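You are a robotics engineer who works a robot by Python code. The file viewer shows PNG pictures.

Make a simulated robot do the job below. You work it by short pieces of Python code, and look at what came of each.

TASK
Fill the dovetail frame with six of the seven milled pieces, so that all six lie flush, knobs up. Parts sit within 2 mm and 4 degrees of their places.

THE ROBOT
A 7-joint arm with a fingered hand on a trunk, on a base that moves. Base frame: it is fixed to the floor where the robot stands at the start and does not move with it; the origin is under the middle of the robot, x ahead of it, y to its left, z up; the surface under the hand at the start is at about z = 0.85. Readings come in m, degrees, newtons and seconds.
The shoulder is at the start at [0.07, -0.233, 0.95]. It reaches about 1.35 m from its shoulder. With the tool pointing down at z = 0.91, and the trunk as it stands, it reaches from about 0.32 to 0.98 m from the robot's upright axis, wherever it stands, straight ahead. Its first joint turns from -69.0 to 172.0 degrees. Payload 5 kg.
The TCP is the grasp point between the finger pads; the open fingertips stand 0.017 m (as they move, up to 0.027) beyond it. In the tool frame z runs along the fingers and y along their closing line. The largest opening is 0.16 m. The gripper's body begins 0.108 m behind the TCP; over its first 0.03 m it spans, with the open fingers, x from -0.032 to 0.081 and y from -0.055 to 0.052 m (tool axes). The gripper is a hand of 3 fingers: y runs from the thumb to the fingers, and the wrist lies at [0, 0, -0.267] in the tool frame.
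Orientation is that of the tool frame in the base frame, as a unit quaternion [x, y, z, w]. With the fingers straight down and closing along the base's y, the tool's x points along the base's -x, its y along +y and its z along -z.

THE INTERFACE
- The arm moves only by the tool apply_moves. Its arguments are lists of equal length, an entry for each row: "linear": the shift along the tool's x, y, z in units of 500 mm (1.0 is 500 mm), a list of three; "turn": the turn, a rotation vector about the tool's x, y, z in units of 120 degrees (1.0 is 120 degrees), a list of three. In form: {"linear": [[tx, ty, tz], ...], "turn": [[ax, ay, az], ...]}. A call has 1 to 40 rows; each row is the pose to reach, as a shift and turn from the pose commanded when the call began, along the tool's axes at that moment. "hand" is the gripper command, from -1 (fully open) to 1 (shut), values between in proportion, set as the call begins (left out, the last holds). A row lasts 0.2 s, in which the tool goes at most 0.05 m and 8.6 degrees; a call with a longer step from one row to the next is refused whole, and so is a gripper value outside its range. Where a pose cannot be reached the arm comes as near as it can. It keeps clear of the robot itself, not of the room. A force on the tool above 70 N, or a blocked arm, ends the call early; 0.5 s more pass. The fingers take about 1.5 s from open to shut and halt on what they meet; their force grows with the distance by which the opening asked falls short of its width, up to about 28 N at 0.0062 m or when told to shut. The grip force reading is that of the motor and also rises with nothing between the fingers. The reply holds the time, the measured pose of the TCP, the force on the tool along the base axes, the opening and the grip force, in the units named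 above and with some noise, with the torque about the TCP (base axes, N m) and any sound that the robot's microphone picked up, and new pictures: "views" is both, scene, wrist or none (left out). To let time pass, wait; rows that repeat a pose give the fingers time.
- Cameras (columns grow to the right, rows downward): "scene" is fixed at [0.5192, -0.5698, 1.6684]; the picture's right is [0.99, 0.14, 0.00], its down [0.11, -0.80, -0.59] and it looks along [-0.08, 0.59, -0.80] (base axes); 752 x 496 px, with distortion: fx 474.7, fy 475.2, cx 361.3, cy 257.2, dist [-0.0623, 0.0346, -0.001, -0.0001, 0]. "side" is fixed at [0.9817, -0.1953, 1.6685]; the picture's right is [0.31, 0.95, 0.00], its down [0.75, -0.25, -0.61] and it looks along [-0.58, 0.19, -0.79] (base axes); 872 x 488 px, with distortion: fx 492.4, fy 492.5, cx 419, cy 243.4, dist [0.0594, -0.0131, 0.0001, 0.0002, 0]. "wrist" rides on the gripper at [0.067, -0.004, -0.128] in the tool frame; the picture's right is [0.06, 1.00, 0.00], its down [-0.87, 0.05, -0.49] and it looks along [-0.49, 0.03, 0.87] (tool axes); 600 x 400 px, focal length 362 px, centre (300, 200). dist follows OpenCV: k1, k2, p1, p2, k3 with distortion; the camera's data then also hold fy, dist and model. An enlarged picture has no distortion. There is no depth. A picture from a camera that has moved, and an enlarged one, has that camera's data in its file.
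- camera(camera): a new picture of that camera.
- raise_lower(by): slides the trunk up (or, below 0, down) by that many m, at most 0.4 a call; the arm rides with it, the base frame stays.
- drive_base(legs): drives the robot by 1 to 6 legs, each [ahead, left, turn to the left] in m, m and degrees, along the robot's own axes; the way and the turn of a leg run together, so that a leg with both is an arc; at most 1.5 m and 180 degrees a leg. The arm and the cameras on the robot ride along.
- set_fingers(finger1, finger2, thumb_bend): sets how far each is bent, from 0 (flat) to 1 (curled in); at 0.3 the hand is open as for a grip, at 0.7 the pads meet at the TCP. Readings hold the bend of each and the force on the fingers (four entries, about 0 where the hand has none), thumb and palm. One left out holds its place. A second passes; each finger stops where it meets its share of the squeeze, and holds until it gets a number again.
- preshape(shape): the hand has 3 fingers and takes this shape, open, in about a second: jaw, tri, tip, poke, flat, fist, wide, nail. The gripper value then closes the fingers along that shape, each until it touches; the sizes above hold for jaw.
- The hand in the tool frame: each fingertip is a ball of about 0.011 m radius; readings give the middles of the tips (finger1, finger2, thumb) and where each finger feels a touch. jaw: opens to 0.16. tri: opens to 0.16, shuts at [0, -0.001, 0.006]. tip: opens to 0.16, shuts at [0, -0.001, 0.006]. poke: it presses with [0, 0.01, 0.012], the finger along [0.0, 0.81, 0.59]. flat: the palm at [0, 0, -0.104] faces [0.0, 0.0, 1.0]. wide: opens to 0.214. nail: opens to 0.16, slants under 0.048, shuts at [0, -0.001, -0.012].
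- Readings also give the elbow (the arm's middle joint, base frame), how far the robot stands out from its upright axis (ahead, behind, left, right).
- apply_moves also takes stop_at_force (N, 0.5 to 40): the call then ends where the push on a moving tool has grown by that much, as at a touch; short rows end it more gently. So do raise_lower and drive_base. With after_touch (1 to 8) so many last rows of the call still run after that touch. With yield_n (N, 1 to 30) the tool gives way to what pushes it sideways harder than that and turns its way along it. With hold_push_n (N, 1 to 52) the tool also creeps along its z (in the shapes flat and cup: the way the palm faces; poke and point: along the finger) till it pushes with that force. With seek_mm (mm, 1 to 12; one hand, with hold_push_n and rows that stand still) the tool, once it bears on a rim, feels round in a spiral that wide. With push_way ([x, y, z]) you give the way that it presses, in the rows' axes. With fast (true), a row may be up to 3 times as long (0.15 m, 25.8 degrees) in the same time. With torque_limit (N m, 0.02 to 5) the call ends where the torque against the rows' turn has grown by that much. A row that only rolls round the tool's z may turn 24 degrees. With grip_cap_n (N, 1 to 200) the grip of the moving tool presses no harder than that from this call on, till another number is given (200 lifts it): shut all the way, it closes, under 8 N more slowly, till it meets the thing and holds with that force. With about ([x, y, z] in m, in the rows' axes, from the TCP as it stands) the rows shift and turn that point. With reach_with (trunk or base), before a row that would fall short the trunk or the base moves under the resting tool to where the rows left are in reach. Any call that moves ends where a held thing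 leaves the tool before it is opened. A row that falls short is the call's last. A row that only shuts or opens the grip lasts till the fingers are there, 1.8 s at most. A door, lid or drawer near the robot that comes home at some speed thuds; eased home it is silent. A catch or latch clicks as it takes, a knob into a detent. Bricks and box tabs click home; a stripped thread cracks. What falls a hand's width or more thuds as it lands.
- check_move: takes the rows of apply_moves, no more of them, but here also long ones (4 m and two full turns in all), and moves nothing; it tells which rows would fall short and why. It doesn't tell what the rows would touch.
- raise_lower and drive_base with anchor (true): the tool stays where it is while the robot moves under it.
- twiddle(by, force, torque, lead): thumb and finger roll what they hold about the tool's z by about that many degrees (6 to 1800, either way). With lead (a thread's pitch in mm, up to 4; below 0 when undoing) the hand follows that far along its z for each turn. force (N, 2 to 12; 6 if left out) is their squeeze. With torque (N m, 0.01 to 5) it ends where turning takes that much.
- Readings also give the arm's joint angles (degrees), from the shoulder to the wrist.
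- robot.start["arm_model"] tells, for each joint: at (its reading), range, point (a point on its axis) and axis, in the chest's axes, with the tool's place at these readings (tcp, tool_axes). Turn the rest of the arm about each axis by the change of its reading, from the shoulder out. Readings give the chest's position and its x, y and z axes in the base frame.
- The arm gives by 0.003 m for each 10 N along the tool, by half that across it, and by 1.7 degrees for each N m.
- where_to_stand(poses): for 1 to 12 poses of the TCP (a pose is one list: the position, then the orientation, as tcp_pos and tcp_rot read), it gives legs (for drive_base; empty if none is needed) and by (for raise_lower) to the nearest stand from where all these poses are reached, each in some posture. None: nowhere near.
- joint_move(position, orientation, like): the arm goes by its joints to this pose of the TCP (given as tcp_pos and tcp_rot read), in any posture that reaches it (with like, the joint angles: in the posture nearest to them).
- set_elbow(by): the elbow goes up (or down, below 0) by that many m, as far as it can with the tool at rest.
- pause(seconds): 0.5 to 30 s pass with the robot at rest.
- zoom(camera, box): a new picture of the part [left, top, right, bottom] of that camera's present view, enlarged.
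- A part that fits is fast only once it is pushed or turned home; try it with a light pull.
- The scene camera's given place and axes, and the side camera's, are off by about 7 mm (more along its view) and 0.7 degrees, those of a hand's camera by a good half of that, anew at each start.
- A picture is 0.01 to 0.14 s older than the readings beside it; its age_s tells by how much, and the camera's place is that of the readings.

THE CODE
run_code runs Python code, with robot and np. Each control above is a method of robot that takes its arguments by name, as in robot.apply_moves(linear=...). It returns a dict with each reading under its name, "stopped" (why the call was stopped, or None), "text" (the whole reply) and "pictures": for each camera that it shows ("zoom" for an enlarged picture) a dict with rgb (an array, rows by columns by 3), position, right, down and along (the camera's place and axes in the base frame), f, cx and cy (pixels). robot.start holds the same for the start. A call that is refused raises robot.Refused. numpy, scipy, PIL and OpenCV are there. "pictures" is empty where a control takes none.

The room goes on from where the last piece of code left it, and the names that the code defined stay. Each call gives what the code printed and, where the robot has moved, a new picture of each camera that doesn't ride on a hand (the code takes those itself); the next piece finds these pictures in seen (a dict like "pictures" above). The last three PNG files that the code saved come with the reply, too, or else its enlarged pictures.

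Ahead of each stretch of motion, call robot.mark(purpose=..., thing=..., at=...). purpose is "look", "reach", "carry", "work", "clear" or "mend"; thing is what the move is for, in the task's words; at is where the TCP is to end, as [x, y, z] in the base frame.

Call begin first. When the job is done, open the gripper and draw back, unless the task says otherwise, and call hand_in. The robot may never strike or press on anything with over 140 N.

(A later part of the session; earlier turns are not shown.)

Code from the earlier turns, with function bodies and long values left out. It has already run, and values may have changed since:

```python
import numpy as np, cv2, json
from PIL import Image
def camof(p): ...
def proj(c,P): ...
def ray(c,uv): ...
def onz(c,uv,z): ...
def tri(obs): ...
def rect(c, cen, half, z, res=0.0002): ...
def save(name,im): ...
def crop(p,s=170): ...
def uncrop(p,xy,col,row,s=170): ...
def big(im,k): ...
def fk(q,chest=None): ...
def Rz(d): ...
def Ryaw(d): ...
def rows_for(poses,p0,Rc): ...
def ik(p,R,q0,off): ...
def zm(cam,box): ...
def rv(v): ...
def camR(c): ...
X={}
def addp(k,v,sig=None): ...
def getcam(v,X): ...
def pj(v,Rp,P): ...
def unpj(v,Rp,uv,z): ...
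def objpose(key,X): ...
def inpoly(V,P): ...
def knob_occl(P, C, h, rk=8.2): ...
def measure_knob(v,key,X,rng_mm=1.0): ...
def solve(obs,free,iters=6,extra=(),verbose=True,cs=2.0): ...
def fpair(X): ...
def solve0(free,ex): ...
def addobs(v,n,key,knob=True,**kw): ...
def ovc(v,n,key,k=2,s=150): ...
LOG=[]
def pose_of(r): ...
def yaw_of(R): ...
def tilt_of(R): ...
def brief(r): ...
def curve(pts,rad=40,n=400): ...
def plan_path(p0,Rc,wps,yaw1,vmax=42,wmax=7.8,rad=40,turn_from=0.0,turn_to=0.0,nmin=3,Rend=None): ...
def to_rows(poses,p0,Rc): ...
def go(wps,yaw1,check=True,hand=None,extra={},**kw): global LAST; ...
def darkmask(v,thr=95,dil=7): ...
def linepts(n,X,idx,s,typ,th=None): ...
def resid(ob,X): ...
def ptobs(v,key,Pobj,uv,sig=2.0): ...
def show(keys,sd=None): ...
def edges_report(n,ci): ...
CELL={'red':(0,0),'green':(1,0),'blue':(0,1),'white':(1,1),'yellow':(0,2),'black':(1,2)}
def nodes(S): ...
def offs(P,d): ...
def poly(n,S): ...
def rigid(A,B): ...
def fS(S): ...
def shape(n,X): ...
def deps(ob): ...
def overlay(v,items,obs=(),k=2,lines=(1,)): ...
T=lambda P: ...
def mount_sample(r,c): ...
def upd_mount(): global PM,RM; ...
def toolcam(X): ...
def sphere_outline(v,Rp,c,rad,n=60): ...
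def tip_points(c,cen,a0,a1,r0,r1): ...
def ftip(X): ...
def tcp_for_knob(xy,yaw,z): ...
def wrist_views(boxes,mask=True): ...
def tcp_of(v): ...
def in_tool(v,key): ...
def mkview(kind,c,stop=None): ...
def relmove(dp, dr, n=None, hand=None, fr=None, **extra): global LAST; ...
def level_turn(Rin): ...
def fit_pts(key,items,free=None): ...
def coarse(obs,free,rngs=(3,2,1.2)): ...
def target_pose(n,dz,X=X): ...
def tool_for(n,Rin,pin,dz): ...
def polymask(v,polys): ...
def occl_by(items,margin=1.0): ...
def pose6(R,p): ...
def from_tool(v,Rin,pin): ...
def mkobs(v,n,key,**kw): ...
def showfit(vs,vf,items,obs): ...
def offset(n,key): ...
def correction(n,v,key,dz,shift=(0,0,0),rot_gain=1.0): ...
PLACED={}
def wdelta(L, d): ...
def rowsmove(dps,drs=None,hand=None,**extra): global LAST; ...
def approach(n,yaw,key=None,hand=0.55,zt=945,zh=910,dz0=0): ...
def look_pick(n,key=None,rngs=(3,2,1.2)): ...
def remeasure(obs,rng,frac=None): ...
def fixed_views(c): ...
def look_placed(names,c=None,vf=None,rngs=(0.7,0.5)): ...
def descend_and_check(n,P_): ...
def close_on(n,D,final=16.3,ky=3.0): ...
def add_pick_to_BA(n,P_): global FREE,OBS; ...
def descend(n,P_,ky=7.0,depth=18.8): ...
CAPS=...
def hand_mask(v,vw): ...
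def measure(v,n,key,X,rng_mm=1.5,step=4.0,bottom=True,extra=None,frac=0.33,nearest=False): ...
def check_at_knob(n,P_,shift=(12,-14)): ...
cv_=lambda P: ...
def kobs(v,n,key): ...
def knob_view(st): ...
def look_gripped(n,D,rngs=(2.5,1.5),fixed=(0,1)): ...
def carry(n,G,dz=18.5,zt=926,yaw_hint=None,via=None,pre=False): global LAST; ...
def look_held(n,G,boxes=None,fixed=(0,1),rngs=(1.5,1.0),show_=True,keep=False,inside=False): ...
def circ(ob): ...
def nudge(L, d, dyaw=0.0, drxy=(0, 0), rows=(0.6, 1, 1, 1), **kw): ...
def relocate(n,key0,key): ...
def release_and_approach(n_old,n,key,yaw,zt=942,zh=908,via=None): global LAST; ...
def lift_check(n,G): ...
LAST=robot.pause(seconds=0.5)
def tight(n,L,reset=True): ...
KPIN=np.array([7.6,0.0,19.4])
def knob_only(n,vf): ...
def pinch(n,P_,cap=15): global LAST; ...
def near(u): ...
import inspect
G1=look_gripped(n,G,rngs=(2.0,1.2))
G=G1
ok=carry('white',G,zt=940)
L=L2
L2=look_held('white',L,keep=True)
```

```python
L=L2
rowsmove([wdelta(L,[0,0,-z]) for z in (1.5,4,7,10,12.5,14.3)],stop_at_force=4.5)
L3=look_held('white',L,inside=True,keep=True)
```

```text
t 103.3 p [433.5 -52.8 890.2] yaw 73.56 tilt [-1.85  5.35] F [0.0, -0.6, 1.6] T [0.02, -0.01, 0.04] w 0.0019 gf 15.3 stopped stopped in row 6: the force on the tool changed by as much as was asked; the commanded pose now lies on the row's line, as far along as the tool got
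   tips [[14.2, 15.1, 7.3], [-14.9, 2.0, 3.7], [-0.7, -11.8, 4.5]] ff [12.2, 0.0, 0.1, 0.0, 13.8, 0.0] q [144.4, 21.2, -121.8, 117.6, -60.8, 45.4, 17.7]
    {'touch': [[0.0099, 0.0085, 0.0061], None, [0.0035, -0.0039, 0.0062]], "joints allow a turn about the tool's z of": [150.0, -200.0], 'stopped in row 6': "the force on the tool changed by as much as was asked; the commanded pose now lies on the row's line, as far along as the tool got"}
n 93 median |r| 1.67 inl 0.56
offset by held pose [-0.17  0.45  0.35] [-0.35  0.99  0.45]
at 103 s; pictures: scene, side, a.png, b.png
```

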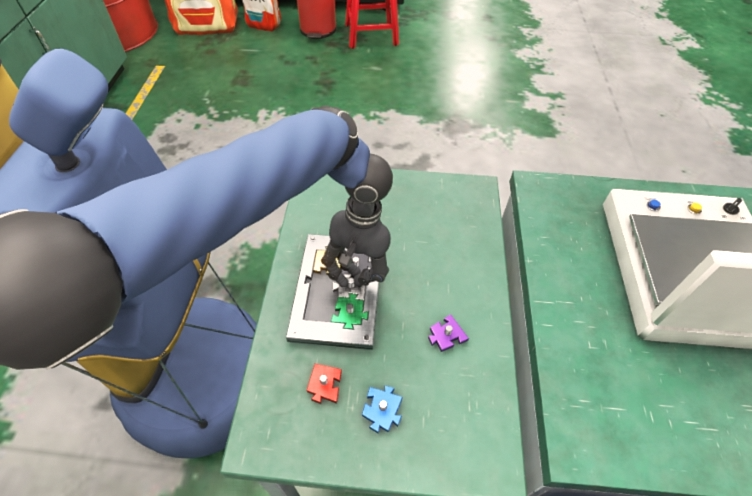

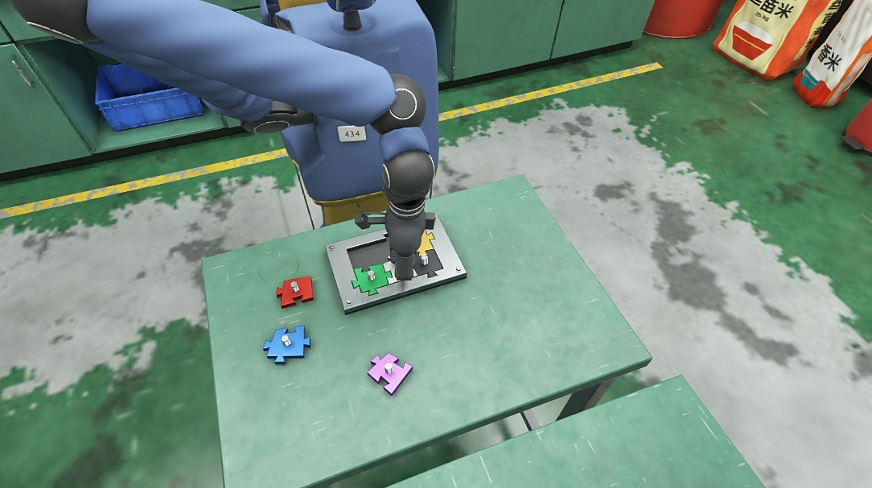

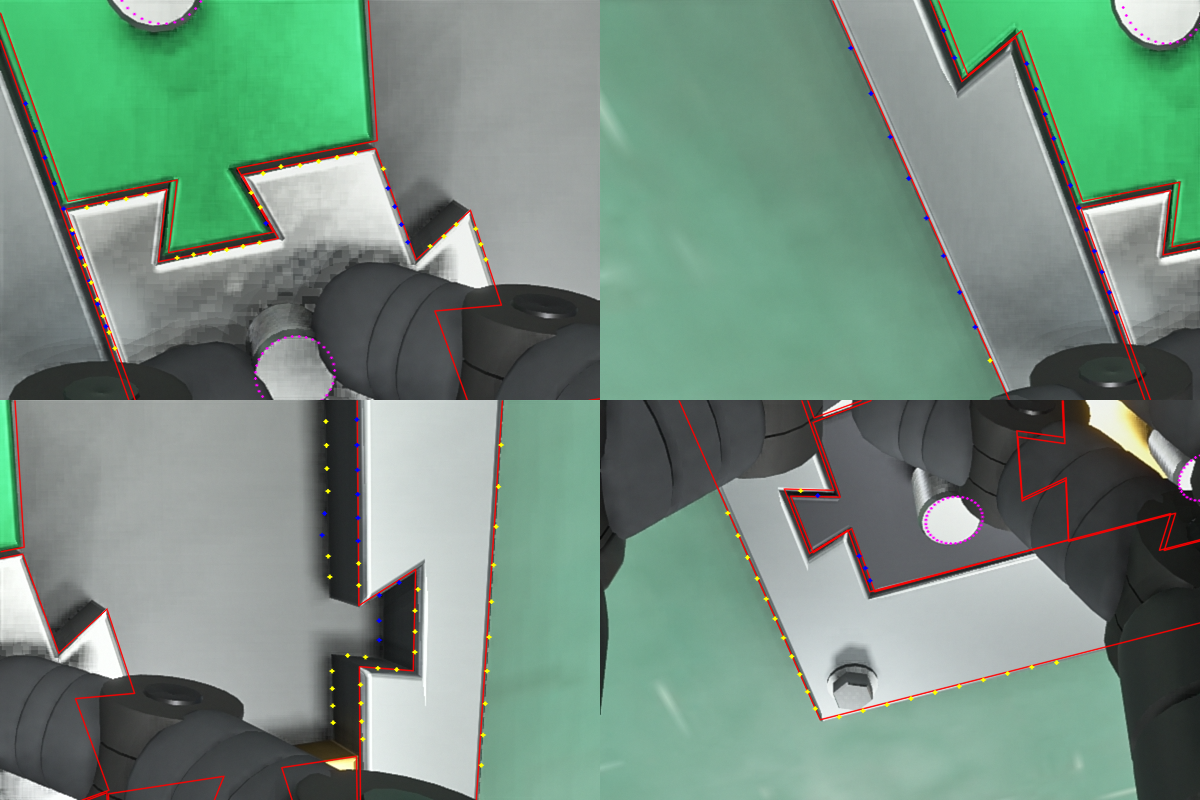

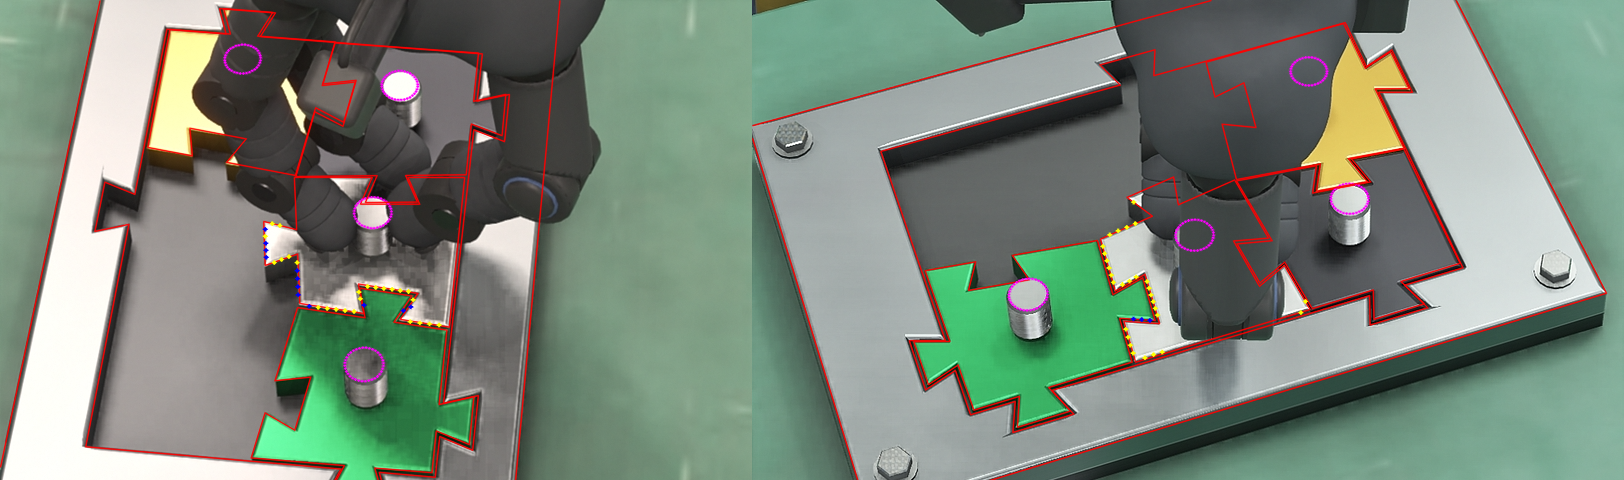

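```python
o=relocate('blue','p_blue','p_blue2'); imb=np.array(Image.open('c.png'))
o=relocate('red','p_red','p_red2'); imr=np.array(Image.open('c.png'))
save('c.png',np.vstack([imb,imr]))
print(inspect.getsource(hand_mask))
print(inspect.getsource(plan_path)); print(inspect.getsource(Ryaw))
for n in CELL: print(n,target_pose(n,0)[1])
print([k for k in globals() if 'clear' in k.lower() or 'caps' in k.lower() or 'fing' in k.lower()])
```

```text
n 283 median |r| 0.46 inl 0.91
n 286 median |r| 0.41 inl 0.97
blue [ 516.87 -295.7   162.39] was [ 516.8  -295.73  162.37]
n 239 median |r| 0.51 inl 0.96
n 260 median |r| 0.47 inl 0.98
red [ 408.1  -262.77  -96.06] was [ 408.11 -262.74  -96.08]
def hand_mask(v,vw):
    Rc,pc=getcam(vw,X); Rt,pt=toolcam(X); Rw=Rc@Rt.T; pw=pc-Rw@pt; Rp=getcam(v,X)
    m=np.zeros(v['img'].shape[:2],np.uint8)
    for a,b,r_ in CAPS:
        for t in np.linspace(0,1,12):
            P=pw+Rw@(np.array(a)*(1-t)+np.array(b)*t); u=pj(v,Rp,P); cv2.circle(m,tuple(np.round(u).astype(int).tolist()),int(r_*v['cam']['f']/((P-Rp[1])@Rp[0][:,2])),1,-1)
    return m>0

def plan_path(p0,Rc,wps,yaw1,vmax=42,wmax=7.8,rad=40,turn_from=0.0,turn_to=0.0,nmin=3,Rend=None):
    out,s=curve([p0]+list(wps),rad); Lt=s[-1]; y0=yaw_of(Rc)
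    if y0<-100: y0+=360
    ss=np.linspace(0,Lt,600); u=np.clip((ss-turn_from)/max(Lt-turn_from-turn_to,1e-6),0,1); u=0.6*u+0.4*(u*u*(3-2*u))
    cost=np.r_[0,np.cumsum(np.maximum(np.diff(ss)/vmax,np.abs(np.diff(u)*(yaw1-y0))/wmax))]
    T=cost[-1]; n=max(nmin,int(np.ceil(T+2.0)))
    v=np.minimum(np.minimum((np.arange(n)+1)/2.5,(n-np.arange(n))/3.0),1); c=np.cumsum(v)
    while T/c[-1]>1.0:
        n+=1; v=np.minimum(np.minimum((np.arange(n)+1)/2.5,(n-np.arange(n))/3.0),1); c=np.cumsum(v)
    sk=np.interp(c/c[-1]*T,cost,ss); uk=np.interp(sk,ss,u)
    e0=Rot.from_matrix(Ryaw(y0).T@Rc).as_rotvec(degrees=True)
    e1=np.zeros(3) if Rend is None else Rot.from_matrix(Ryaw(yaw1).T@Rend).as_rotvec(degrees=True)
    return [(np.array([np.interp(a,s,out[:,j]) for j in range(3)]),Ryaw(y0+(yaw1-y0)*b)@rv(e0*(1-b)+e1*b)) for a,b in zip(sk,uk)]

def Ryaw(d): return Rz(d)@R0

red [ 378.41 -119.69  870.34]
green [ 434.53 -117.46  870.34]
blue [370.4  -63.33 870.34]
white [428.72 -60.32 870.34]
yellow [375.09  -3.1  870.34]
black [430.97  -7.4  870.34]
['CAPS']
at 103 s; pictures: c.png
```

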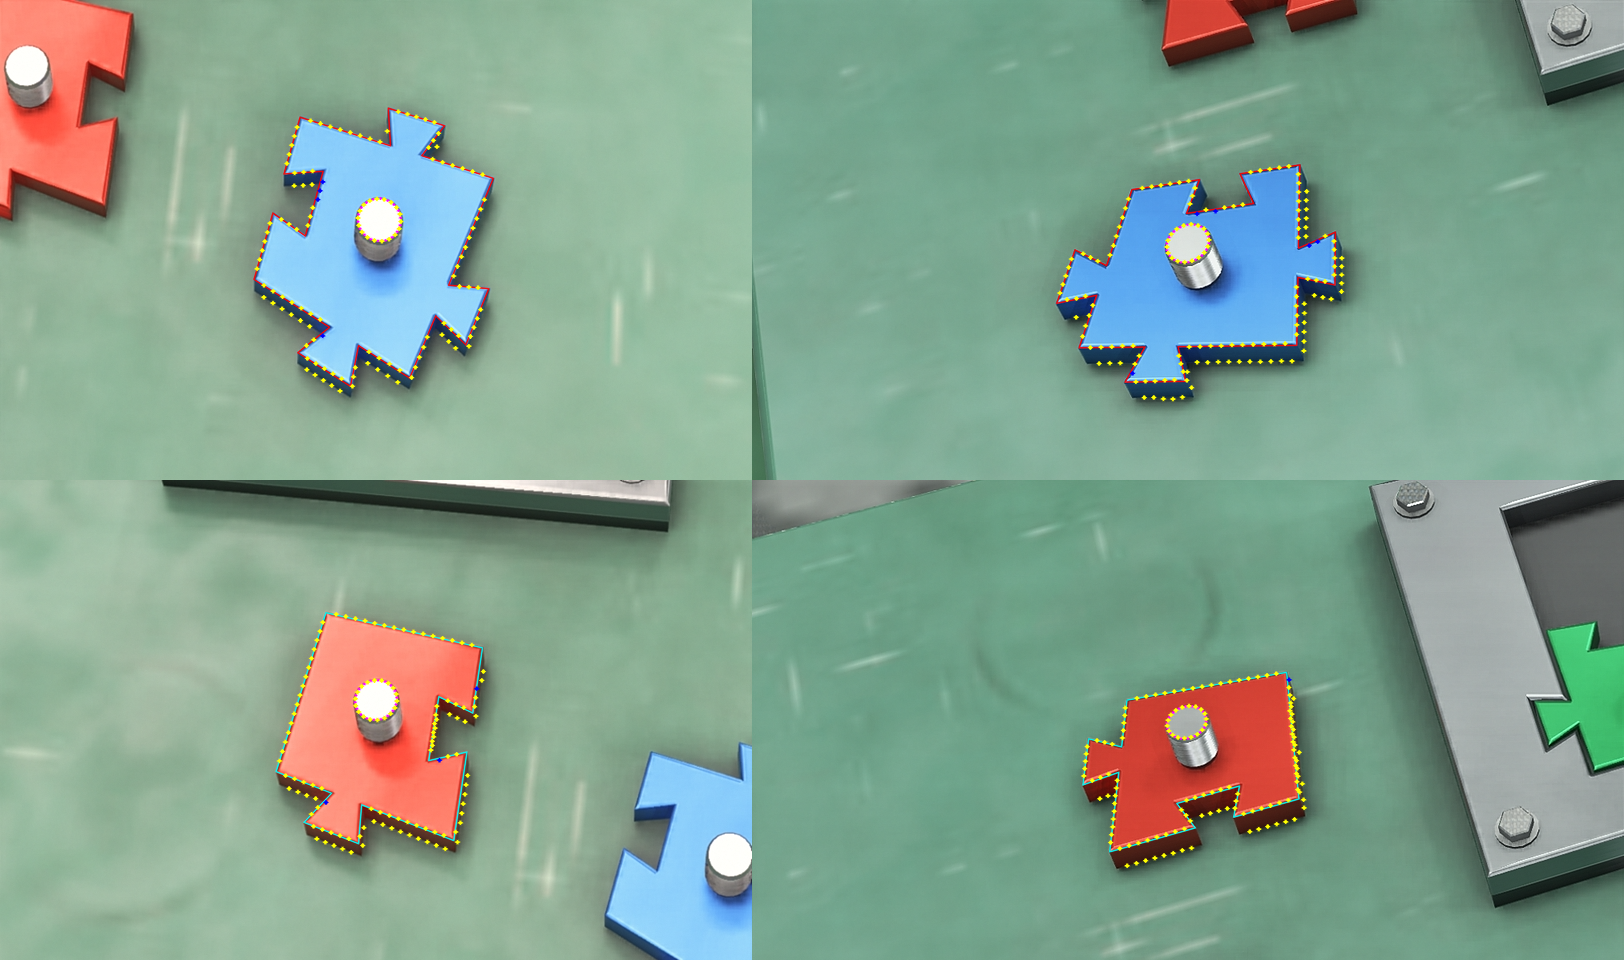

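```python
print(CAPS)
def clear_at(n,yaw,others,grow=0):
    Rw=Ryaw(yaw); pk=target_pose(n,0)[1]; pw=pk-Rw@KPIN; best=(1e9,None)
    for i,(a,b,r_) in enumerate(CAPS):
        for t in np.linspace(0,1,12):
            q=np.array(a,float)*(1-t)+np.array(b,float)*t
            q=q+np.array([0,np.sign(q[1])*grow,0])
            P=pw+Rw@q
            for m in others:
                c=target_pose(m,0)[1]; dxy=max(np.linalg.norm((P-c)[:2])-7,0); dz=max(P[2]-c[2]-18,0)
                d=np.hypot(dxy,dz)-r_
                if d<best[0]: best=(round(d,1),i,m)
    return best
for y in range(-50,11,10): print('blue',y,clear_at('blue',y,['yellow','white','green','black']),clear_at('blue',y,['yellow','white','green','black'],12))
for y in range(50,151,10): print('red',y,clear_at('red',y,['blue','white','green']),clear_at('red',y,['blue','white','green'],12))
p0,Rc=pose_of(LAST)
for yaw in (125,135,145,155):
    tg=np.r_[X['p_blue2'][:2],908]-Ryaw(yaw)@np.r_[KPIN[:2],0]
    poses=plan_path(p0,Rc,[np.r_[p0[:2],945],np.r_[tg[:2],945],tg],yaw,rad=28,turn_from=28,turn_to=15)
    pe=np.r_[tg[:2],882]; pt=target_pose('blue',0)[1]-Ryaw(yaw-161)@KPIN
    poses2=plan_path(pe,Ryaw(yaw),[np.r_[pe[:2],940],np.r_[pt[:2],940],pt],yaw-161,rad=30,wmax=15,turn_from=10,turn_to=12)
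    lin,tr=to_rows(poses[::2]+[(pe,Ryaw(yaw))]+poses2,p0,Rc)
    try: print(yaw,len(lin),robot.check_move(linear=lin,turn=tr)['text'][:300])
    except Exception as e: print(yaw,e)
```

```text
[((15, 14, 7), (15, 35, -14), 11.5), ((15, 31, -14), (15, 43, -45), 14.5), ((15, 43, -45), (15, 40, -104), 15), ((-15, 2, 3), (-15, 25, -14), 11.5), ((-15, 31, -14), (-15, 43, -45), 14.5), ((-15, 43, -45), (-15, 40, -104), 15), ((0, -13.5, 4.5), (0, -30, -6), 13), ((0, -26, -6), (0, -52, -32), 18), ((0, -52, -32), (0, -40, -104), 19), ((0, 0, -135), (0, 0, -150), 52), ((0, 0, -150), (0, 0, -300), 40), ((67, -4, -128), (80, -4, -140), 22), ((70, -4, -140), (20, 0, -160), 12)]
blue -50 (np.float64(5.7), 4, 'white') (np.float64(2.1), 4, 'white')
blue -40 (np.float64(7.0), 4, 'white') (np.float64(5.9), 4, 'white')
blue -30 (np.float64(10.3), 4, 'white') (np.float64(6.9), 1, 'yellow')
blue -20 (np.float64(12.0), 0, 'yellow') (np.float64(4.0), 0, 'yellow')
blue -10 (np.float64(12.3), 0, 'yellow') (np.float64(3.8), 0, 'yellow')
blue 0 (np.float64(14.5), 0, 'yellow') (np.float64(6.3), 1, 'yellow')
blue 10 (np.float64(12.0), 4, 'yellow') (np.float64(4.0), 4, 'yellow')
red 50 (np.float64(5.1), 4, 'blue') (np.float64(3.1), 4, 'blue')
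red 60 (np.float64(6.2), 7, 'green') (np.float64(0.8), 7, 'green')
red 70 (np.float64(3.8), 7, 'green') (np.float64(-3.4), 7, 'green')
red 80 (np.float64(3.0), 7, 'green') (np.float64(-5.3), 7, 'green')
red 90 (np.float64(4.1), 7, 'green') (np.float64(-4.3), 7, 'green')
red 100 (np.float64(6.8), 7, 'green') (np.float64(-0.5), 7, 'green')
red 110 (np.float64(10.9), 7, 'green') (np.float64(5.1), 7, 'green')
red 120 (np.float64(15.9), 7, 'green') (np.float64(11.6), 7, 'green')
red 130 (np.float64(16.7), 7, 'blue') (np.float64(10.1), 7, 'white')
red 140 (np.float64(12.7), 7, 'blue') (np.float64(10.7), 7, 'blue')
red 150 (np.float64(8.8), 7, 'blue') (np.float64(4.6), 7, 'blue')
125 21 every row is in reach
fingertips at the last pose, as now bent (base frame): [[0.373, -0.047, 0.883], [0.39, -0.075, 0.887], [0.369, -0.078, 0.885]]
135 21 every row is in reach
fingertips at the last pose, as now bent (base frame): [[0.37, -0.047, 0.883], [0.391, -0.072, 0.887], [0.372, -0.078, 0.885]]
145 22 every row is in reach
fingertips at the last pose, as now bent (base frame): [[0.367, -0.047, 0.882], [0.392, -0.068, 0.886], [0.374, -0.077, 0.885]]
155 22 every row is in reach
fingertips at the last pose, as now bent (base frame): [[0.364, -0.048, 0.882], [0.393, -0.064, 0.887], [0.376, -0.076, 0.885]]
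at 103 s; pictures: scene, side
```

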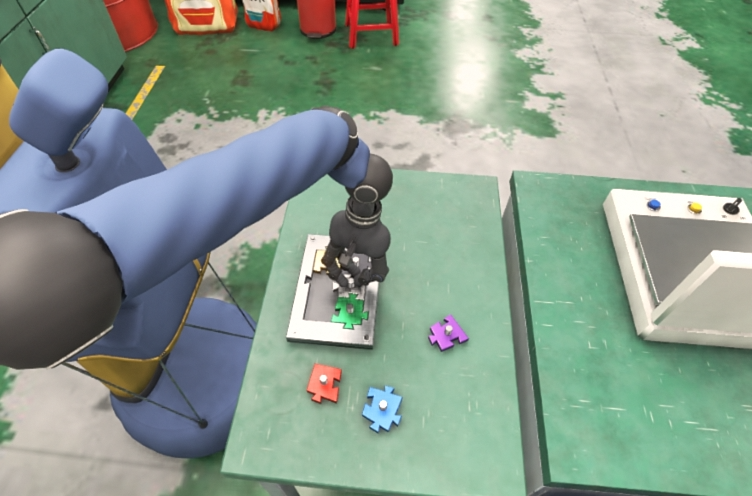

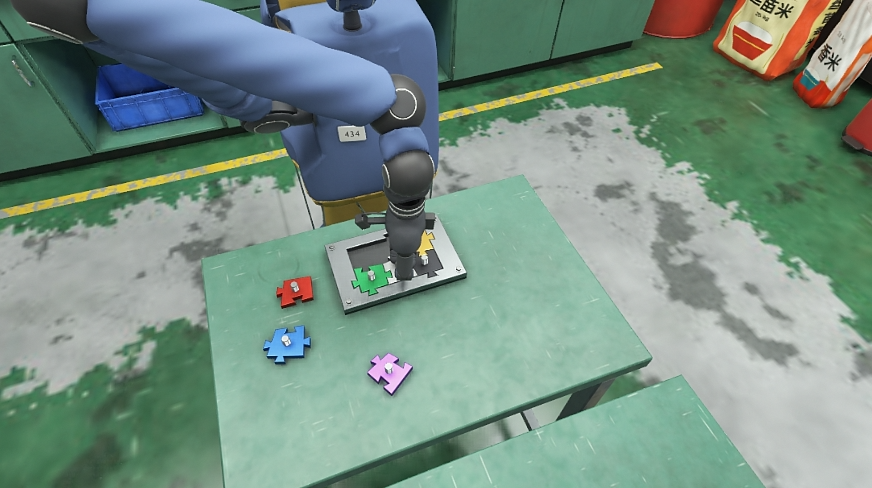

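```python
for r in LOG[-26:]:
    print(r['clock'],r['gripper_width'],(np.array(r['fingertips'])*1000).round(1).tolist(),r['finger forces'],r['wrist_force'])
```

```text
60.2 0.0271 [[14.8, 24.4, 5.7], [-15.0, 21.3, 6.2], [-0.2, -26.5, 5.4]] [0.1, 0.0, 0.1, 0.0, 2.1, 0.1] [0.3, -0.3, 2.3]
63.0 0.031 [[15.3, 27.1, 7.1], [-14.5, 27.2, 5.5], [-0.6, -27.4, 5.1]] [0.0, 0.0, 0.0, 0.0, 0.0, 0.0] [0.3, -0.7, 0.7]
64.8 0.0217 [[15.7, 21.8, 5.7], [-15.2, 22.4, 6.6], [-0.1, -23.1, 4.9]] [0.1, 0.3, 0.1, 0.0, 0.1, 0.1] [0.1, -1.1, 0.6]
65.9 0.0133 [[15.3, 16.1, 5.5], [-15.6, 11.6, 4.1], [0.2, -14.4, 2.8]] [2.1, 0.1, 0.1, 0.0, 2.3, 0.0] [0.1, -0.2, 1.5]
66.5 0.0144 [[15.3, 16.1, 5.5], [-14.8, 13.8, 5.1], [0.4, -15.0, 3.5]] [1.3, 0.0, 0.1, 0.0, 1.0, 0.0] [0.4, 0.1, 0.3]
69.4 0.0254 [[14.9, 21.6, 5.6], [-15.0, 21.9, 6.4], [-0.4, -23.7, 5.0]] [0.1, 0.0, 0.0, 0.0, 0.0, 0.0] [-0.7, -0.1, -0.1]
71.8 0.0021 [[15.1, 16.1, 6.7], [-15.1, 7.2, 5.8], [-0.1, -11.5, 5.2]] [6.0, 0.0, 0.0, 0.0, 5.3, 0.1] [0.0, -0.8, 0.0]
73.1 0.0017 [[15.1, 16.1, 6.7], [-15.4, 6.3, 3.7], [-0.1, -11.5, 5.2]] [6.3, 0.0, 0.1, 0.0, 5.3, 0.0] [-0.7, 0.2, 0.3]
73.8 0.0009 [[15.1, 16.1, 6.7], [-14.9, 3.5, 4.2], [-0.1, -11.5, 5.2]] [9.3, 0.0, 0.1, 0.0, 9.6, 0.0] [0.1, -0.2, -0.6]
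75.1 0.0009 [[15.1, 16.1, 6.7], [-15.3, -0.7, 1.9], [-0.2, -9.9, 3.9]] [17.5, 0.0, 0.0, 0.1, 21.1, 0.0] [-0.4, -0.5, -3.8]
80.1 0.0 [[15.1, 16.1, 6.7], [-15.3, -0.7, 1.9], [-0.2, -9.9, 3.9]] [17.9, 0.0, 0.1, 0.0, 21.8, 0.0] [0.3, 0.6, -3.2]
81.2 0.0001 [[15.3, 15.2, 6.8], [-15.3, -0.7, 1.9], [-0.2, -9.9, 3.9]] [18.2, 0.0, 0.0, 0.1, 22.0, 0.0] [0.9, 0.2, -4.1]
82.0 0.0001 [[15.3, 15.2, 6.8], [-15.3, -0.7, 1.9], [-0.2, -9.9, 3.9]] [18.2, 0.1, 0.1, 0.1, 22.0, 0.1] [0.3, -0.9, -4.2]
83.5 0.0001 [[15.3, 15.2, 6.8], [-15.3, -0.7, 1.9], [-0.2, -9.9, 3.9]] [19.0, 0.0, 0.0, 0.0, 22.2, 0.0] [-1.7, 0.6, -0.5]
84.1 0.0002 [[15.3, 15.2, 6.8], [-15.3, -0.7, 1.9], [-0.2, -9.9, 3.9]] [19.3, 0.0, 0.0, 0.0, 25.0, 0.0] [-0.2, -0.1, 0.4]
85.6 0.0284 [[15.6, 24.9, 6.8], [-14.9, 23.2, 6.4], [-0.1, -26.8, 5.1]] [0.0, 0.1, 0.1, 0.0, 0.3, 0.0] [-0.4, 0.3, 0.1]
89.0 0.032 [[15.2, 27.6, 7.7], [-15.5, 27.5, 5.8], [-0.4, -27.7, 4.5]] [0.0, 0.1, 0.0, 0.0, 0.1, 0.1] [-0.3, 0.5, -0.3]
90.7 0.024 [[14.6, 22.7, 5.7], [-15.1, 22.5, 6.3], [-0.4, -24.3, 5.2]] [0.0, 0.8, 0.0, 0.1, 1.0, 0.0] [0.7, -0.1, 1.7]
91.9 0.0142 [[14.5, 17.0, 5.4], [-15.1, 13.0, 3.9], [-0.3, -14.0, 2.4]] [1.0, 0.0, 0.0, 0.1, 0.7, 0.0] [0.3, -0.5, 0.4]
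92.8 0.0172 [[14.8, 18.6, 6.7], [-14.9, 18.8, 5.2], [0.4, -20.5, 5.8]] [0.0, 0.1, 0.1, 0.0, 0.0, 0.1] [0.0, -1.3, 0.1]
94.1 0.0032 [[14.2, 15.1, 7.3], [-15.4, 2.5, 3.0], [0.3, -12.6, 4.1]] [11.1, 0.0, 0.0, 0.0, 11.7, 0.0] [-0.4, 1.0, 0.2]
95.2 0.0021 [[14.2, 15.1, 7.3], [-14.9, 2.0, 3.7], [-0.1, -11.3, 4.3]] [11.2, 0.0, 0.1, 0.0, 12.2, 0.1] [0.4, 0.0, -1.1]
99.7 0.002 [[14.2, 15.1, 7.3], [-14.9, 2.0, 3.7], [-0.7, -11.8, 4.5]] [11.3, 0.0, 0.0, 0.0, 12.1, 0.1] [-0.9, 0.9, -1.8]
100.6 0.002 [[14.2, 15.1, 7.3], [-14.9, 2.0, 3.7], [-0.7, -11.8, 4.5]] [11.8, 0.1, 0.1, 0.0, 12.5, 0.0] [-0.2, -1.2, -0.9]
101.3 0.002 [[14.2, 15.1, 7.3], [-14.9, 2.0, 3.7], [-0.7, -11.8, 4.5]] [11.8, 0.0, 0.0, 0.1, 12.6, 0.0] [-0.3, -0.2, -0.5]
103.3 0.0019 [[14.2, 15.1, 7.3], [-14.9, 2.0, 3.7], [-0.7, -11.8, 4.5]] [12.2, 0.0, 0.1, 0.0, 13.8, 0.0] [0.0, -0.6, 1.6]
at 103 s; pictures: none, as the robot has not moved
```

```python
def release_and_approach(n_old,n,key,yaw,zt=942,zh=908,via=None,op=0.72):
    global LAST
    addp('q_'+n_old,pose6(*target_pose(n_old,0))[:4],[2,2,2,1]); PLACED[n_old]='q_'+n_old
    p0,Rc=pose_of(LAST)
    robot.mark(purpose='clear',thing=n_old+' piece',at=[p0[0]/1000,p0[1]/1000,0.92])
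    rowsmove([[0,0,-0.4],[0,0,-0.9],[0,0,-0.9]],hand=op)
    if LAST['gripper_width']<0.017: print('NOT OPEN'); return False
    p0,Rc=pose_of(LAST)
    tg=np.r_[X[key][:2],zh]-Ryaw(yaw)@np.r_[KPIN[:2],0]
    robot.mark(purpose='reach',thing=n+' piece',at=[tg[0]/1000,tg[1]/1000,0.881])
    poses=plan_path(p0,Rc,[np.r_[p0[:2],zt]]+(via or [])+[np.r_[tg[:2],zt],tg],yaw,rad=28,turn_from=28,turn_to=15); poses.append(poses[-1])
    lin,tr=to_rows(poses,p0,Rc); c=robot.check_move(linear=lin,turn=tr)['text']
    if not c.startswith('every row'): raise RuntimeError(c)
    LAST=robot.apply_moves(linear=lin,turn=tr,hand=0.6); LOG.append(LAST); print('rows',len(lin)); brief(LAST); return True
ok=release_and_approach('white','blue','p_blue2',133,zt=942)
if ok:
    P_=look_pick('blue','p_blue2')
    vf=fixed_views(target_pose('white',0)[1])
    for m in ('white','green','black','yellow'):
        try: knob_only(m,vf)
        except Exception as e: print(m,e)
    save('b.png',np.hstack([v['cam']['rgb'][:480] for v in vf]))
```

```text
t 105.0 p [433.8 -53.3 890. ] yaw 73.65 tilt [-1.85  5.34] F [-0.6, -0.3, 0.3] T [0.01, 0.0, -0.02] w 0.0223 gf 0.1 stopped None
   tips [[15.0, 22.5, 5.4], [-14.8, 21.3, 6.0], [0.1, -23.3, 5.4]] ff [0.0, 0.1, 0.0, 0.0, 0.3, 0.0] q [144.4, 21.2, -121.8, 117.3, -61.0, 45.6, 17.4]
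    {'touch': [None, None, [-0.0063, -0.0259, 0.0194]], "joints allow a turn about the tool's z of": [150.0, -200.0]}
rows 12
t 107.8 p [ 511.  -290.8  910.5] yaw 132.61 tilt [-0.05 -0.1 ] F [0.1, 0.1, 0.1] T [0.01, 0.04, 0.0] w 0.0317 gf 0.2 stopped None
   tips [[14.4, 27.0, 6.4], [-15.0, 25.6, 6.2], [0.3, -27.9, 4.7]] ff [0.1, 0.1, 0.0, 0.1, 0.1, 0.0] q [149.3, 38.1, -134.7, 112.6, -71.9, 38.8, -70.5]
    {"joints allow a turn about the tool's z of": [240.0, -100.0]}
n 150 median |r| 0.71 inl 0.95
n 150 median |r| 0.57 inl 0.95
stop [-1.26  1.57 -0.1   0.12  0.17  0.  ] knob in tool [ 7.96  0.29 47.32] [  0.08  -0.02 -57.3 ]
white knob-only offset [-0.53  0.49 -0.7 ] [18, 18] [np.float64(0.94), np.float64(0.27)]
green knob-only offset [-0.9   0.22 -0.7 ] [18, 18] [np.float64(1.45), np.float64(0.15)]
black knob-only offset [-0.14  0.14 -0.47] [18, 18] [np.float64(0.85), np.float64(0.1)]
yellow knob-only offset [0.44 0.05 0.32] [18, 18] [np.float64(1.41), np.float64(0.14)]
at 108 s; pictures: scene, side, w.png, a.png, b.png
```

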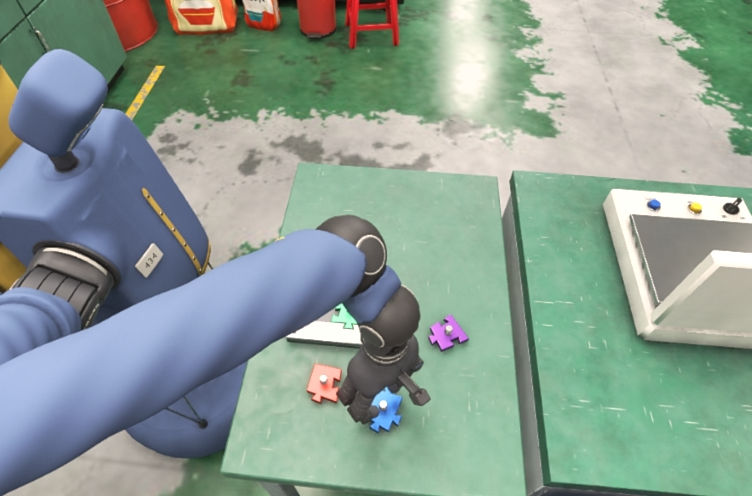

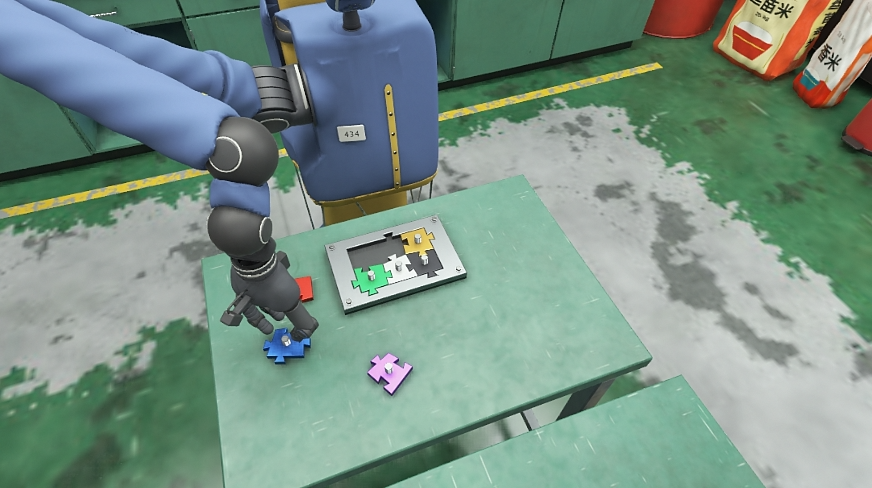

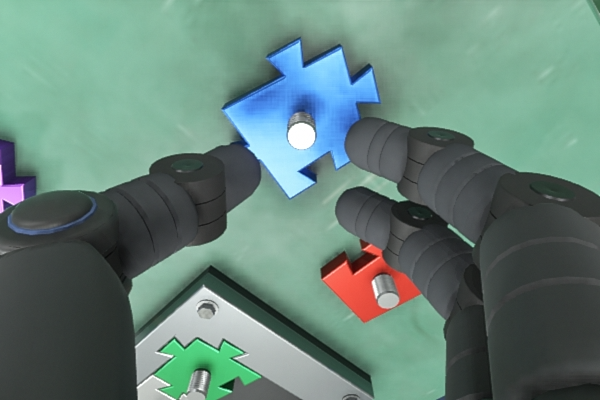

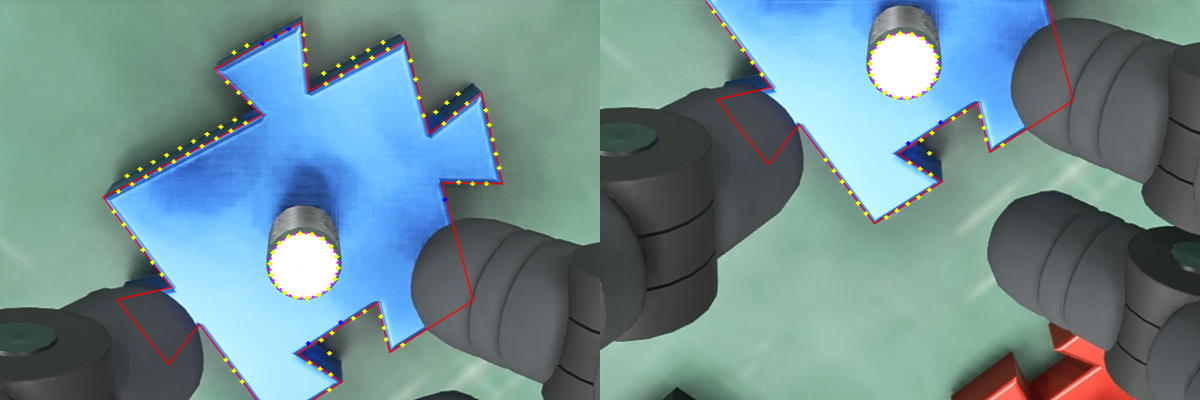

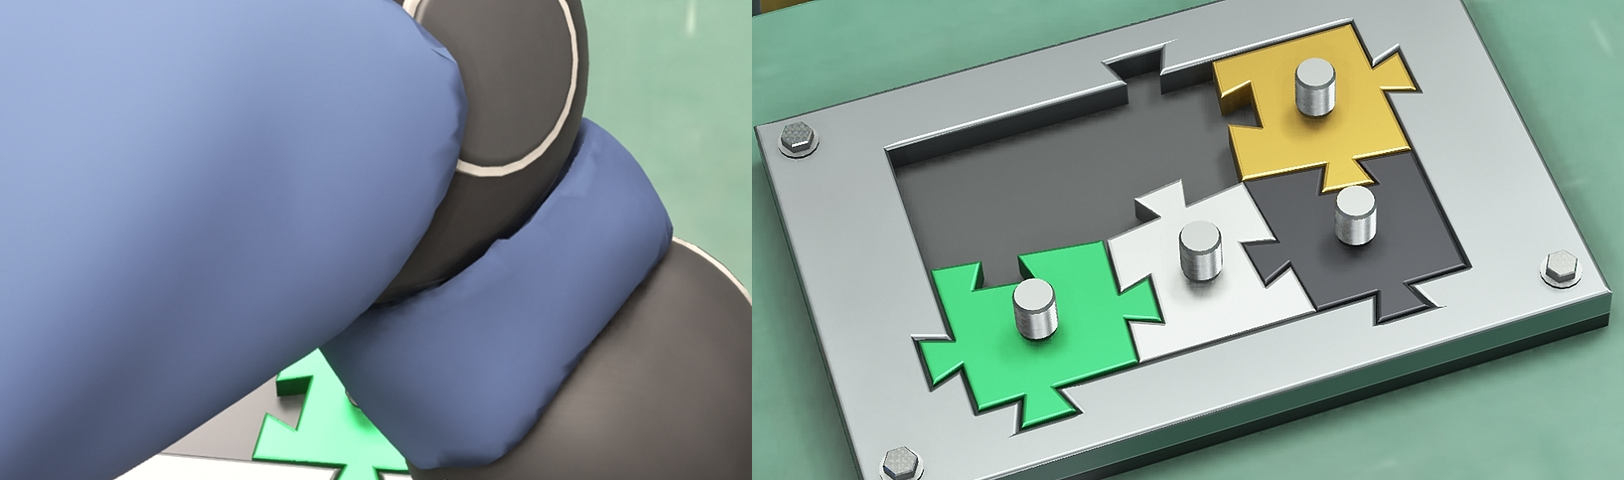

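```python
n='blue'
Rin,pin=in_tool(P_['vs'][0],P_['key']); dp=pin-KPIN-[0,0,0.9]; print('dp',dp)
rowsmove([[dp[0]*a,dp[1]*a,dp[2]*b] for a,b in ((.5,.15),(.9,.34),(1,.53),(1,.72),(1,.88),(1,.97),(1,1),(1,1))],hand=0.7,stop_at_force=4)
D=check_at_knob(n,P_,shift=(10,-12))
print(D['pin']-KPIN, LAST.get('touch'))
```

```text
dp [ 0.36  0.29 27.02]
t 109.6 p [ 509.8 -290.9  882.3] yaw 132.61 tilt [-0.05 -0.1 ] F [-0.7, 0.2, 0.0] T [-0.01, -0.01, 0.0] w 0.0236 gf 0.0 stopped None
   tips [[15.3, 22.3, 6.3], [-14.9, 22.5, 5.8], [-0.3, -24.1, 5.4]] ff [0.0, 0.1, 0.0, 0.0, 0.0, 0.0] q [147.3, 39.1, -134.5, 114.2, -70.7, 36.2, -68.9]
    {"joints allow a turn about the tool's z of": [240.0, -100.0]}
n 124 median |r| 0.61 inl 0.95
n 123 median |r| 0.43 inl 0.97
stop [-0.96  1.04  0.43  0.04  0.12 -0.11] knob in tool [ 8.37 -0.81 18.66] [  0.07   0.03 -57.3 ]
[ 0.77 -0.81 -0.74] None
at 110 s; pictures: scene, side, a.png
```

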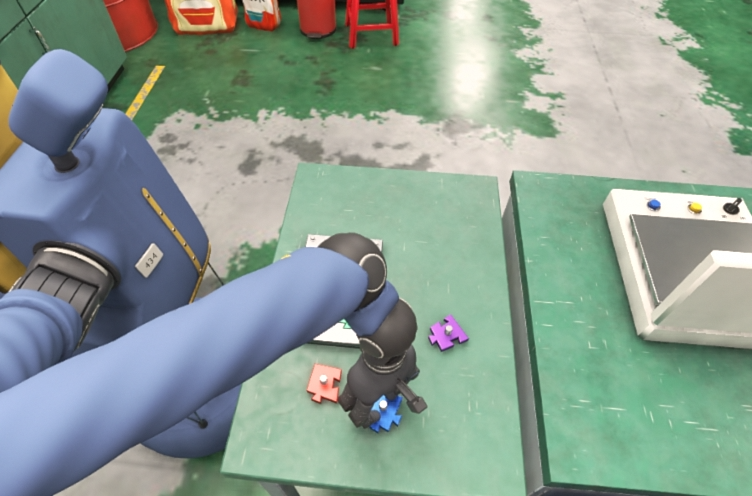

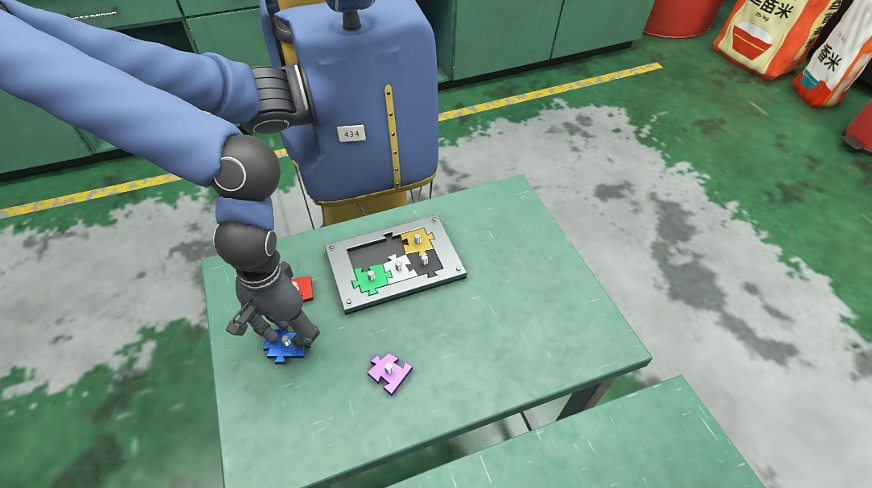

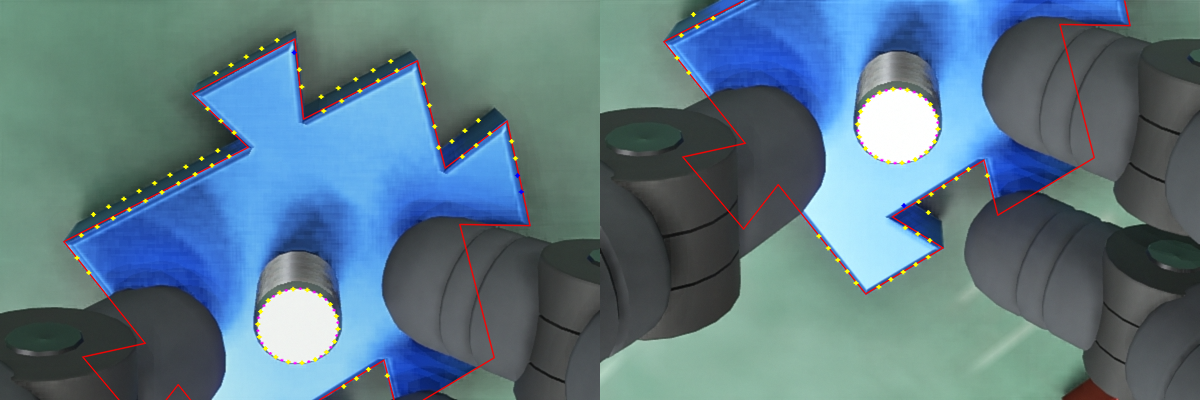

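```python
e=D['pin']-KPIN
rowsmove([[0.65,-0.4,-1.05]]*3)
D=check_at_knob(n,P_,shift=(10,-12))
e=D['pin']-KPIN; print(e)
G=None
if abs(e[0])<1.1 and abs(e[1])<2.2 and -0.25<e[2]<1.3 and max(LAST['finger forces'])<0.25:
    rowsmove([np.zeros(3)]*2,hand=1,grip_cap_n=15)
    G=look_gripped(n,D)
```

```text
t 110.3 p [ 511.2 -292.6  882.8] yaw 132.61 tilt [-0.05 -0.1 ] F [-0.6, 0.4, 0.1] T [-0.02, 0.02, 0.03] w 0.0236 gf 0.0 stopped None
   tips [[15.3, 22.3, 6.3], [-14.9, 22.5, 5.8], [-0.3, -24.1, 5.4]] ff [0.0, 0.0, 0.0, 0.0, 0.1, 0.0] q [147.4, 39.1, -134.5, 114.1, -70.8, 36.2, -69.1]
    {'mean force': [-0.38, -0.04, 0.16], "joints allow a turn about the tool's z of": [240.0, -100.0]}
n 122 median |r| 0.61 inl 0.95
n 123 median |r| 0.39 inl 0.96
stop [-0.83  0.12 -0.11  0.    0.16 -0.01] knob in tool [ 7.33 -0.72 19.81] [  0.07   0.02 -57.3 ]
[-0.27 -0.72  0.41]
t 111.8 p [ 511.2 -292.5  882.6] yaw 132.61 tilt [-0.05 -0.1 ] F [0.8, 0.6, -0.1] T [0.02, 0.0, 0.04] w 0.0083 gf 14.6 stopped None
   tips [[14.7, 13.3, 6.0], [-14.9, 9.6, 5.9], [0.3, -16.2, 3.6]] ff [0.9, 0.0, 0.0, 0.0, 1.0, 0.0] q [147.4, 39.1, -134.5, 114.1, -70.8, 36.2, -69.1]
    {'mean force': [0.21, 0.29, 0.47], 'touch': [[0.0113, 0.0054, 0.0066], None, [0.0037, -0.0073, 0.0034]], "joints allow a turn about the tool's z of": [240.0, -100.0]}
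n 224 median |r| 0.57 inl 0.93
n 225 median |r| 0.45 inl 0.95
n 230 median |r| 0.38 inl 0.97
[ 516.44 -295.93  163.16  862.36   -0.21   -0.23] [0.05 0.03 0.08 0.09 0.14 0.11] 
 in hand [ 7.33 -0.26 19.96] [ -0.34  -0.08 -57.3 ] stop [-1.    0.09  0.05  0.18  0.12  0.07]
at 112 s; pictures: scene, side, a.png, b.png
```

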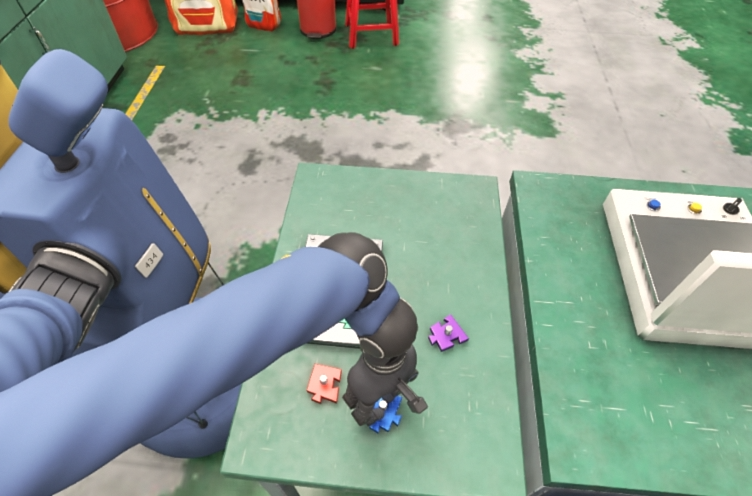

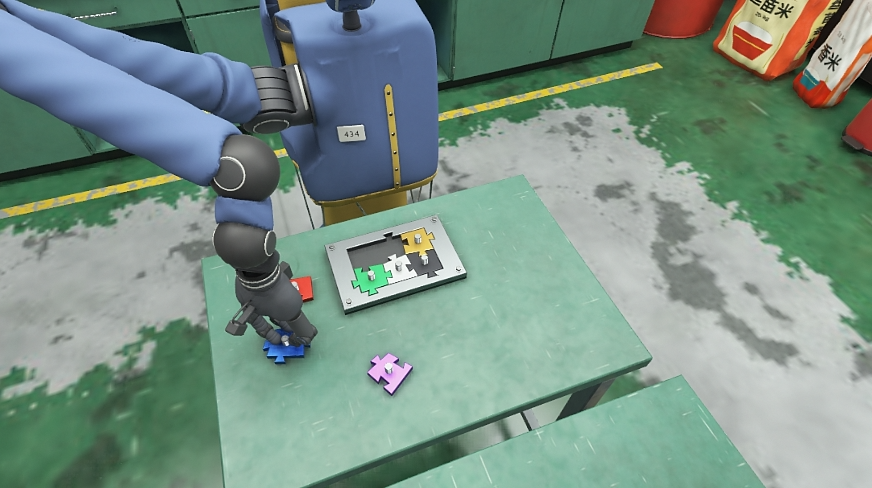

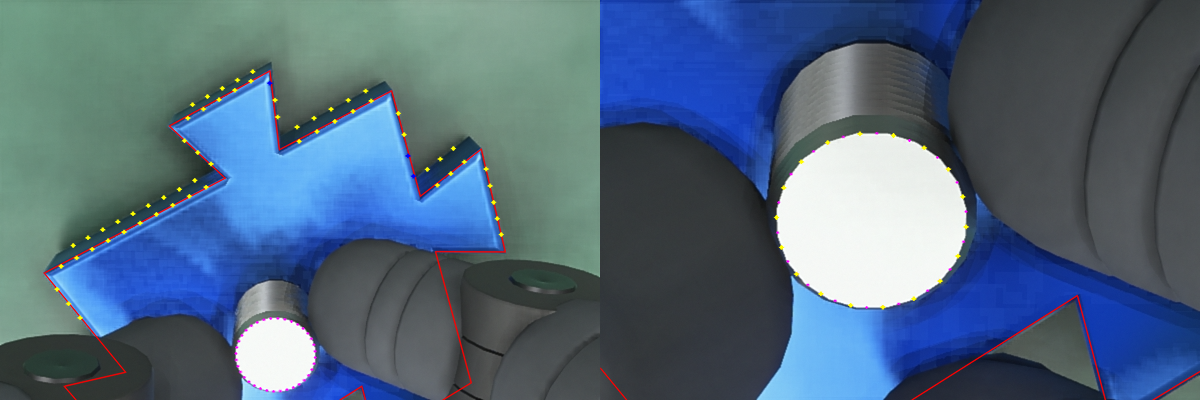

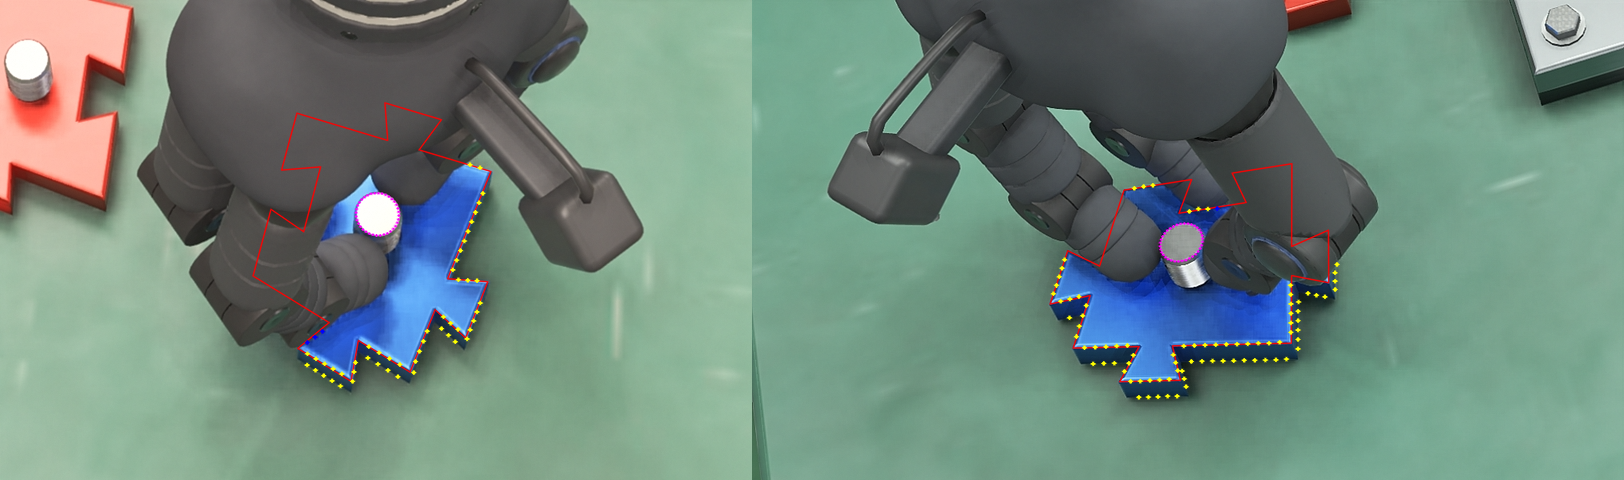

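```python
r=robot.camera(camera='wrist')
print(r['text'][:900])
print(LAST['text'][:900])
```

```text
taken
clock: 111.8
tcp_pos: [0.5112, -0.2925, 0.8826]
tcp_rot: [0.916, -0.402, 0.001, 0.0]
wrist_force: [0.8, 0.6, -0.1]
mean force: [0.21, 0.29, 0.47]
ft_torque: [0.02, 0.0, 0.04]
gripper_width: 0.0083
gripper_force: 14.6
shape: tri
bend: [0.68, 0.71, 0.67]
finger forces: [0.9, 0.0, 0.0, 0.0, 1.0, 0.0]
fingertips: [[0.0147, 0.0133, 0.006], [-0.0149, 0.0096, 0.0059], [0.0003, -0.0162, 0.0036]]
touch: [[0.0113, 0.0054, 0.0066], -, [0.0037, -0.0073, 0.0034]]
joint angles: [147.4, 39.1, -134.5, 114.1, -70.8, 36.2, -69.1]
elbow: [0.1753, -0.5686, 1.3184]
joints allow a turn about the tool's z of: [240.0, -100.0]
trunk travel left (down, up): [-0.342, 0.598]
robot x, y, heading: [-0.1559, -0.0013, -0.5]
stands out: [0.741, 0.28, 0.28, 0.67]
chest position: [-0.1518, -0.0029, 0.9524]
chest axes: [[1.0, -0.0089, -0.0036], [0.0089, 1.0, 0.0041], [0.0036, -0.0041, 1.0]]
at 112 s; pictures: none, as the robot has not moved
```

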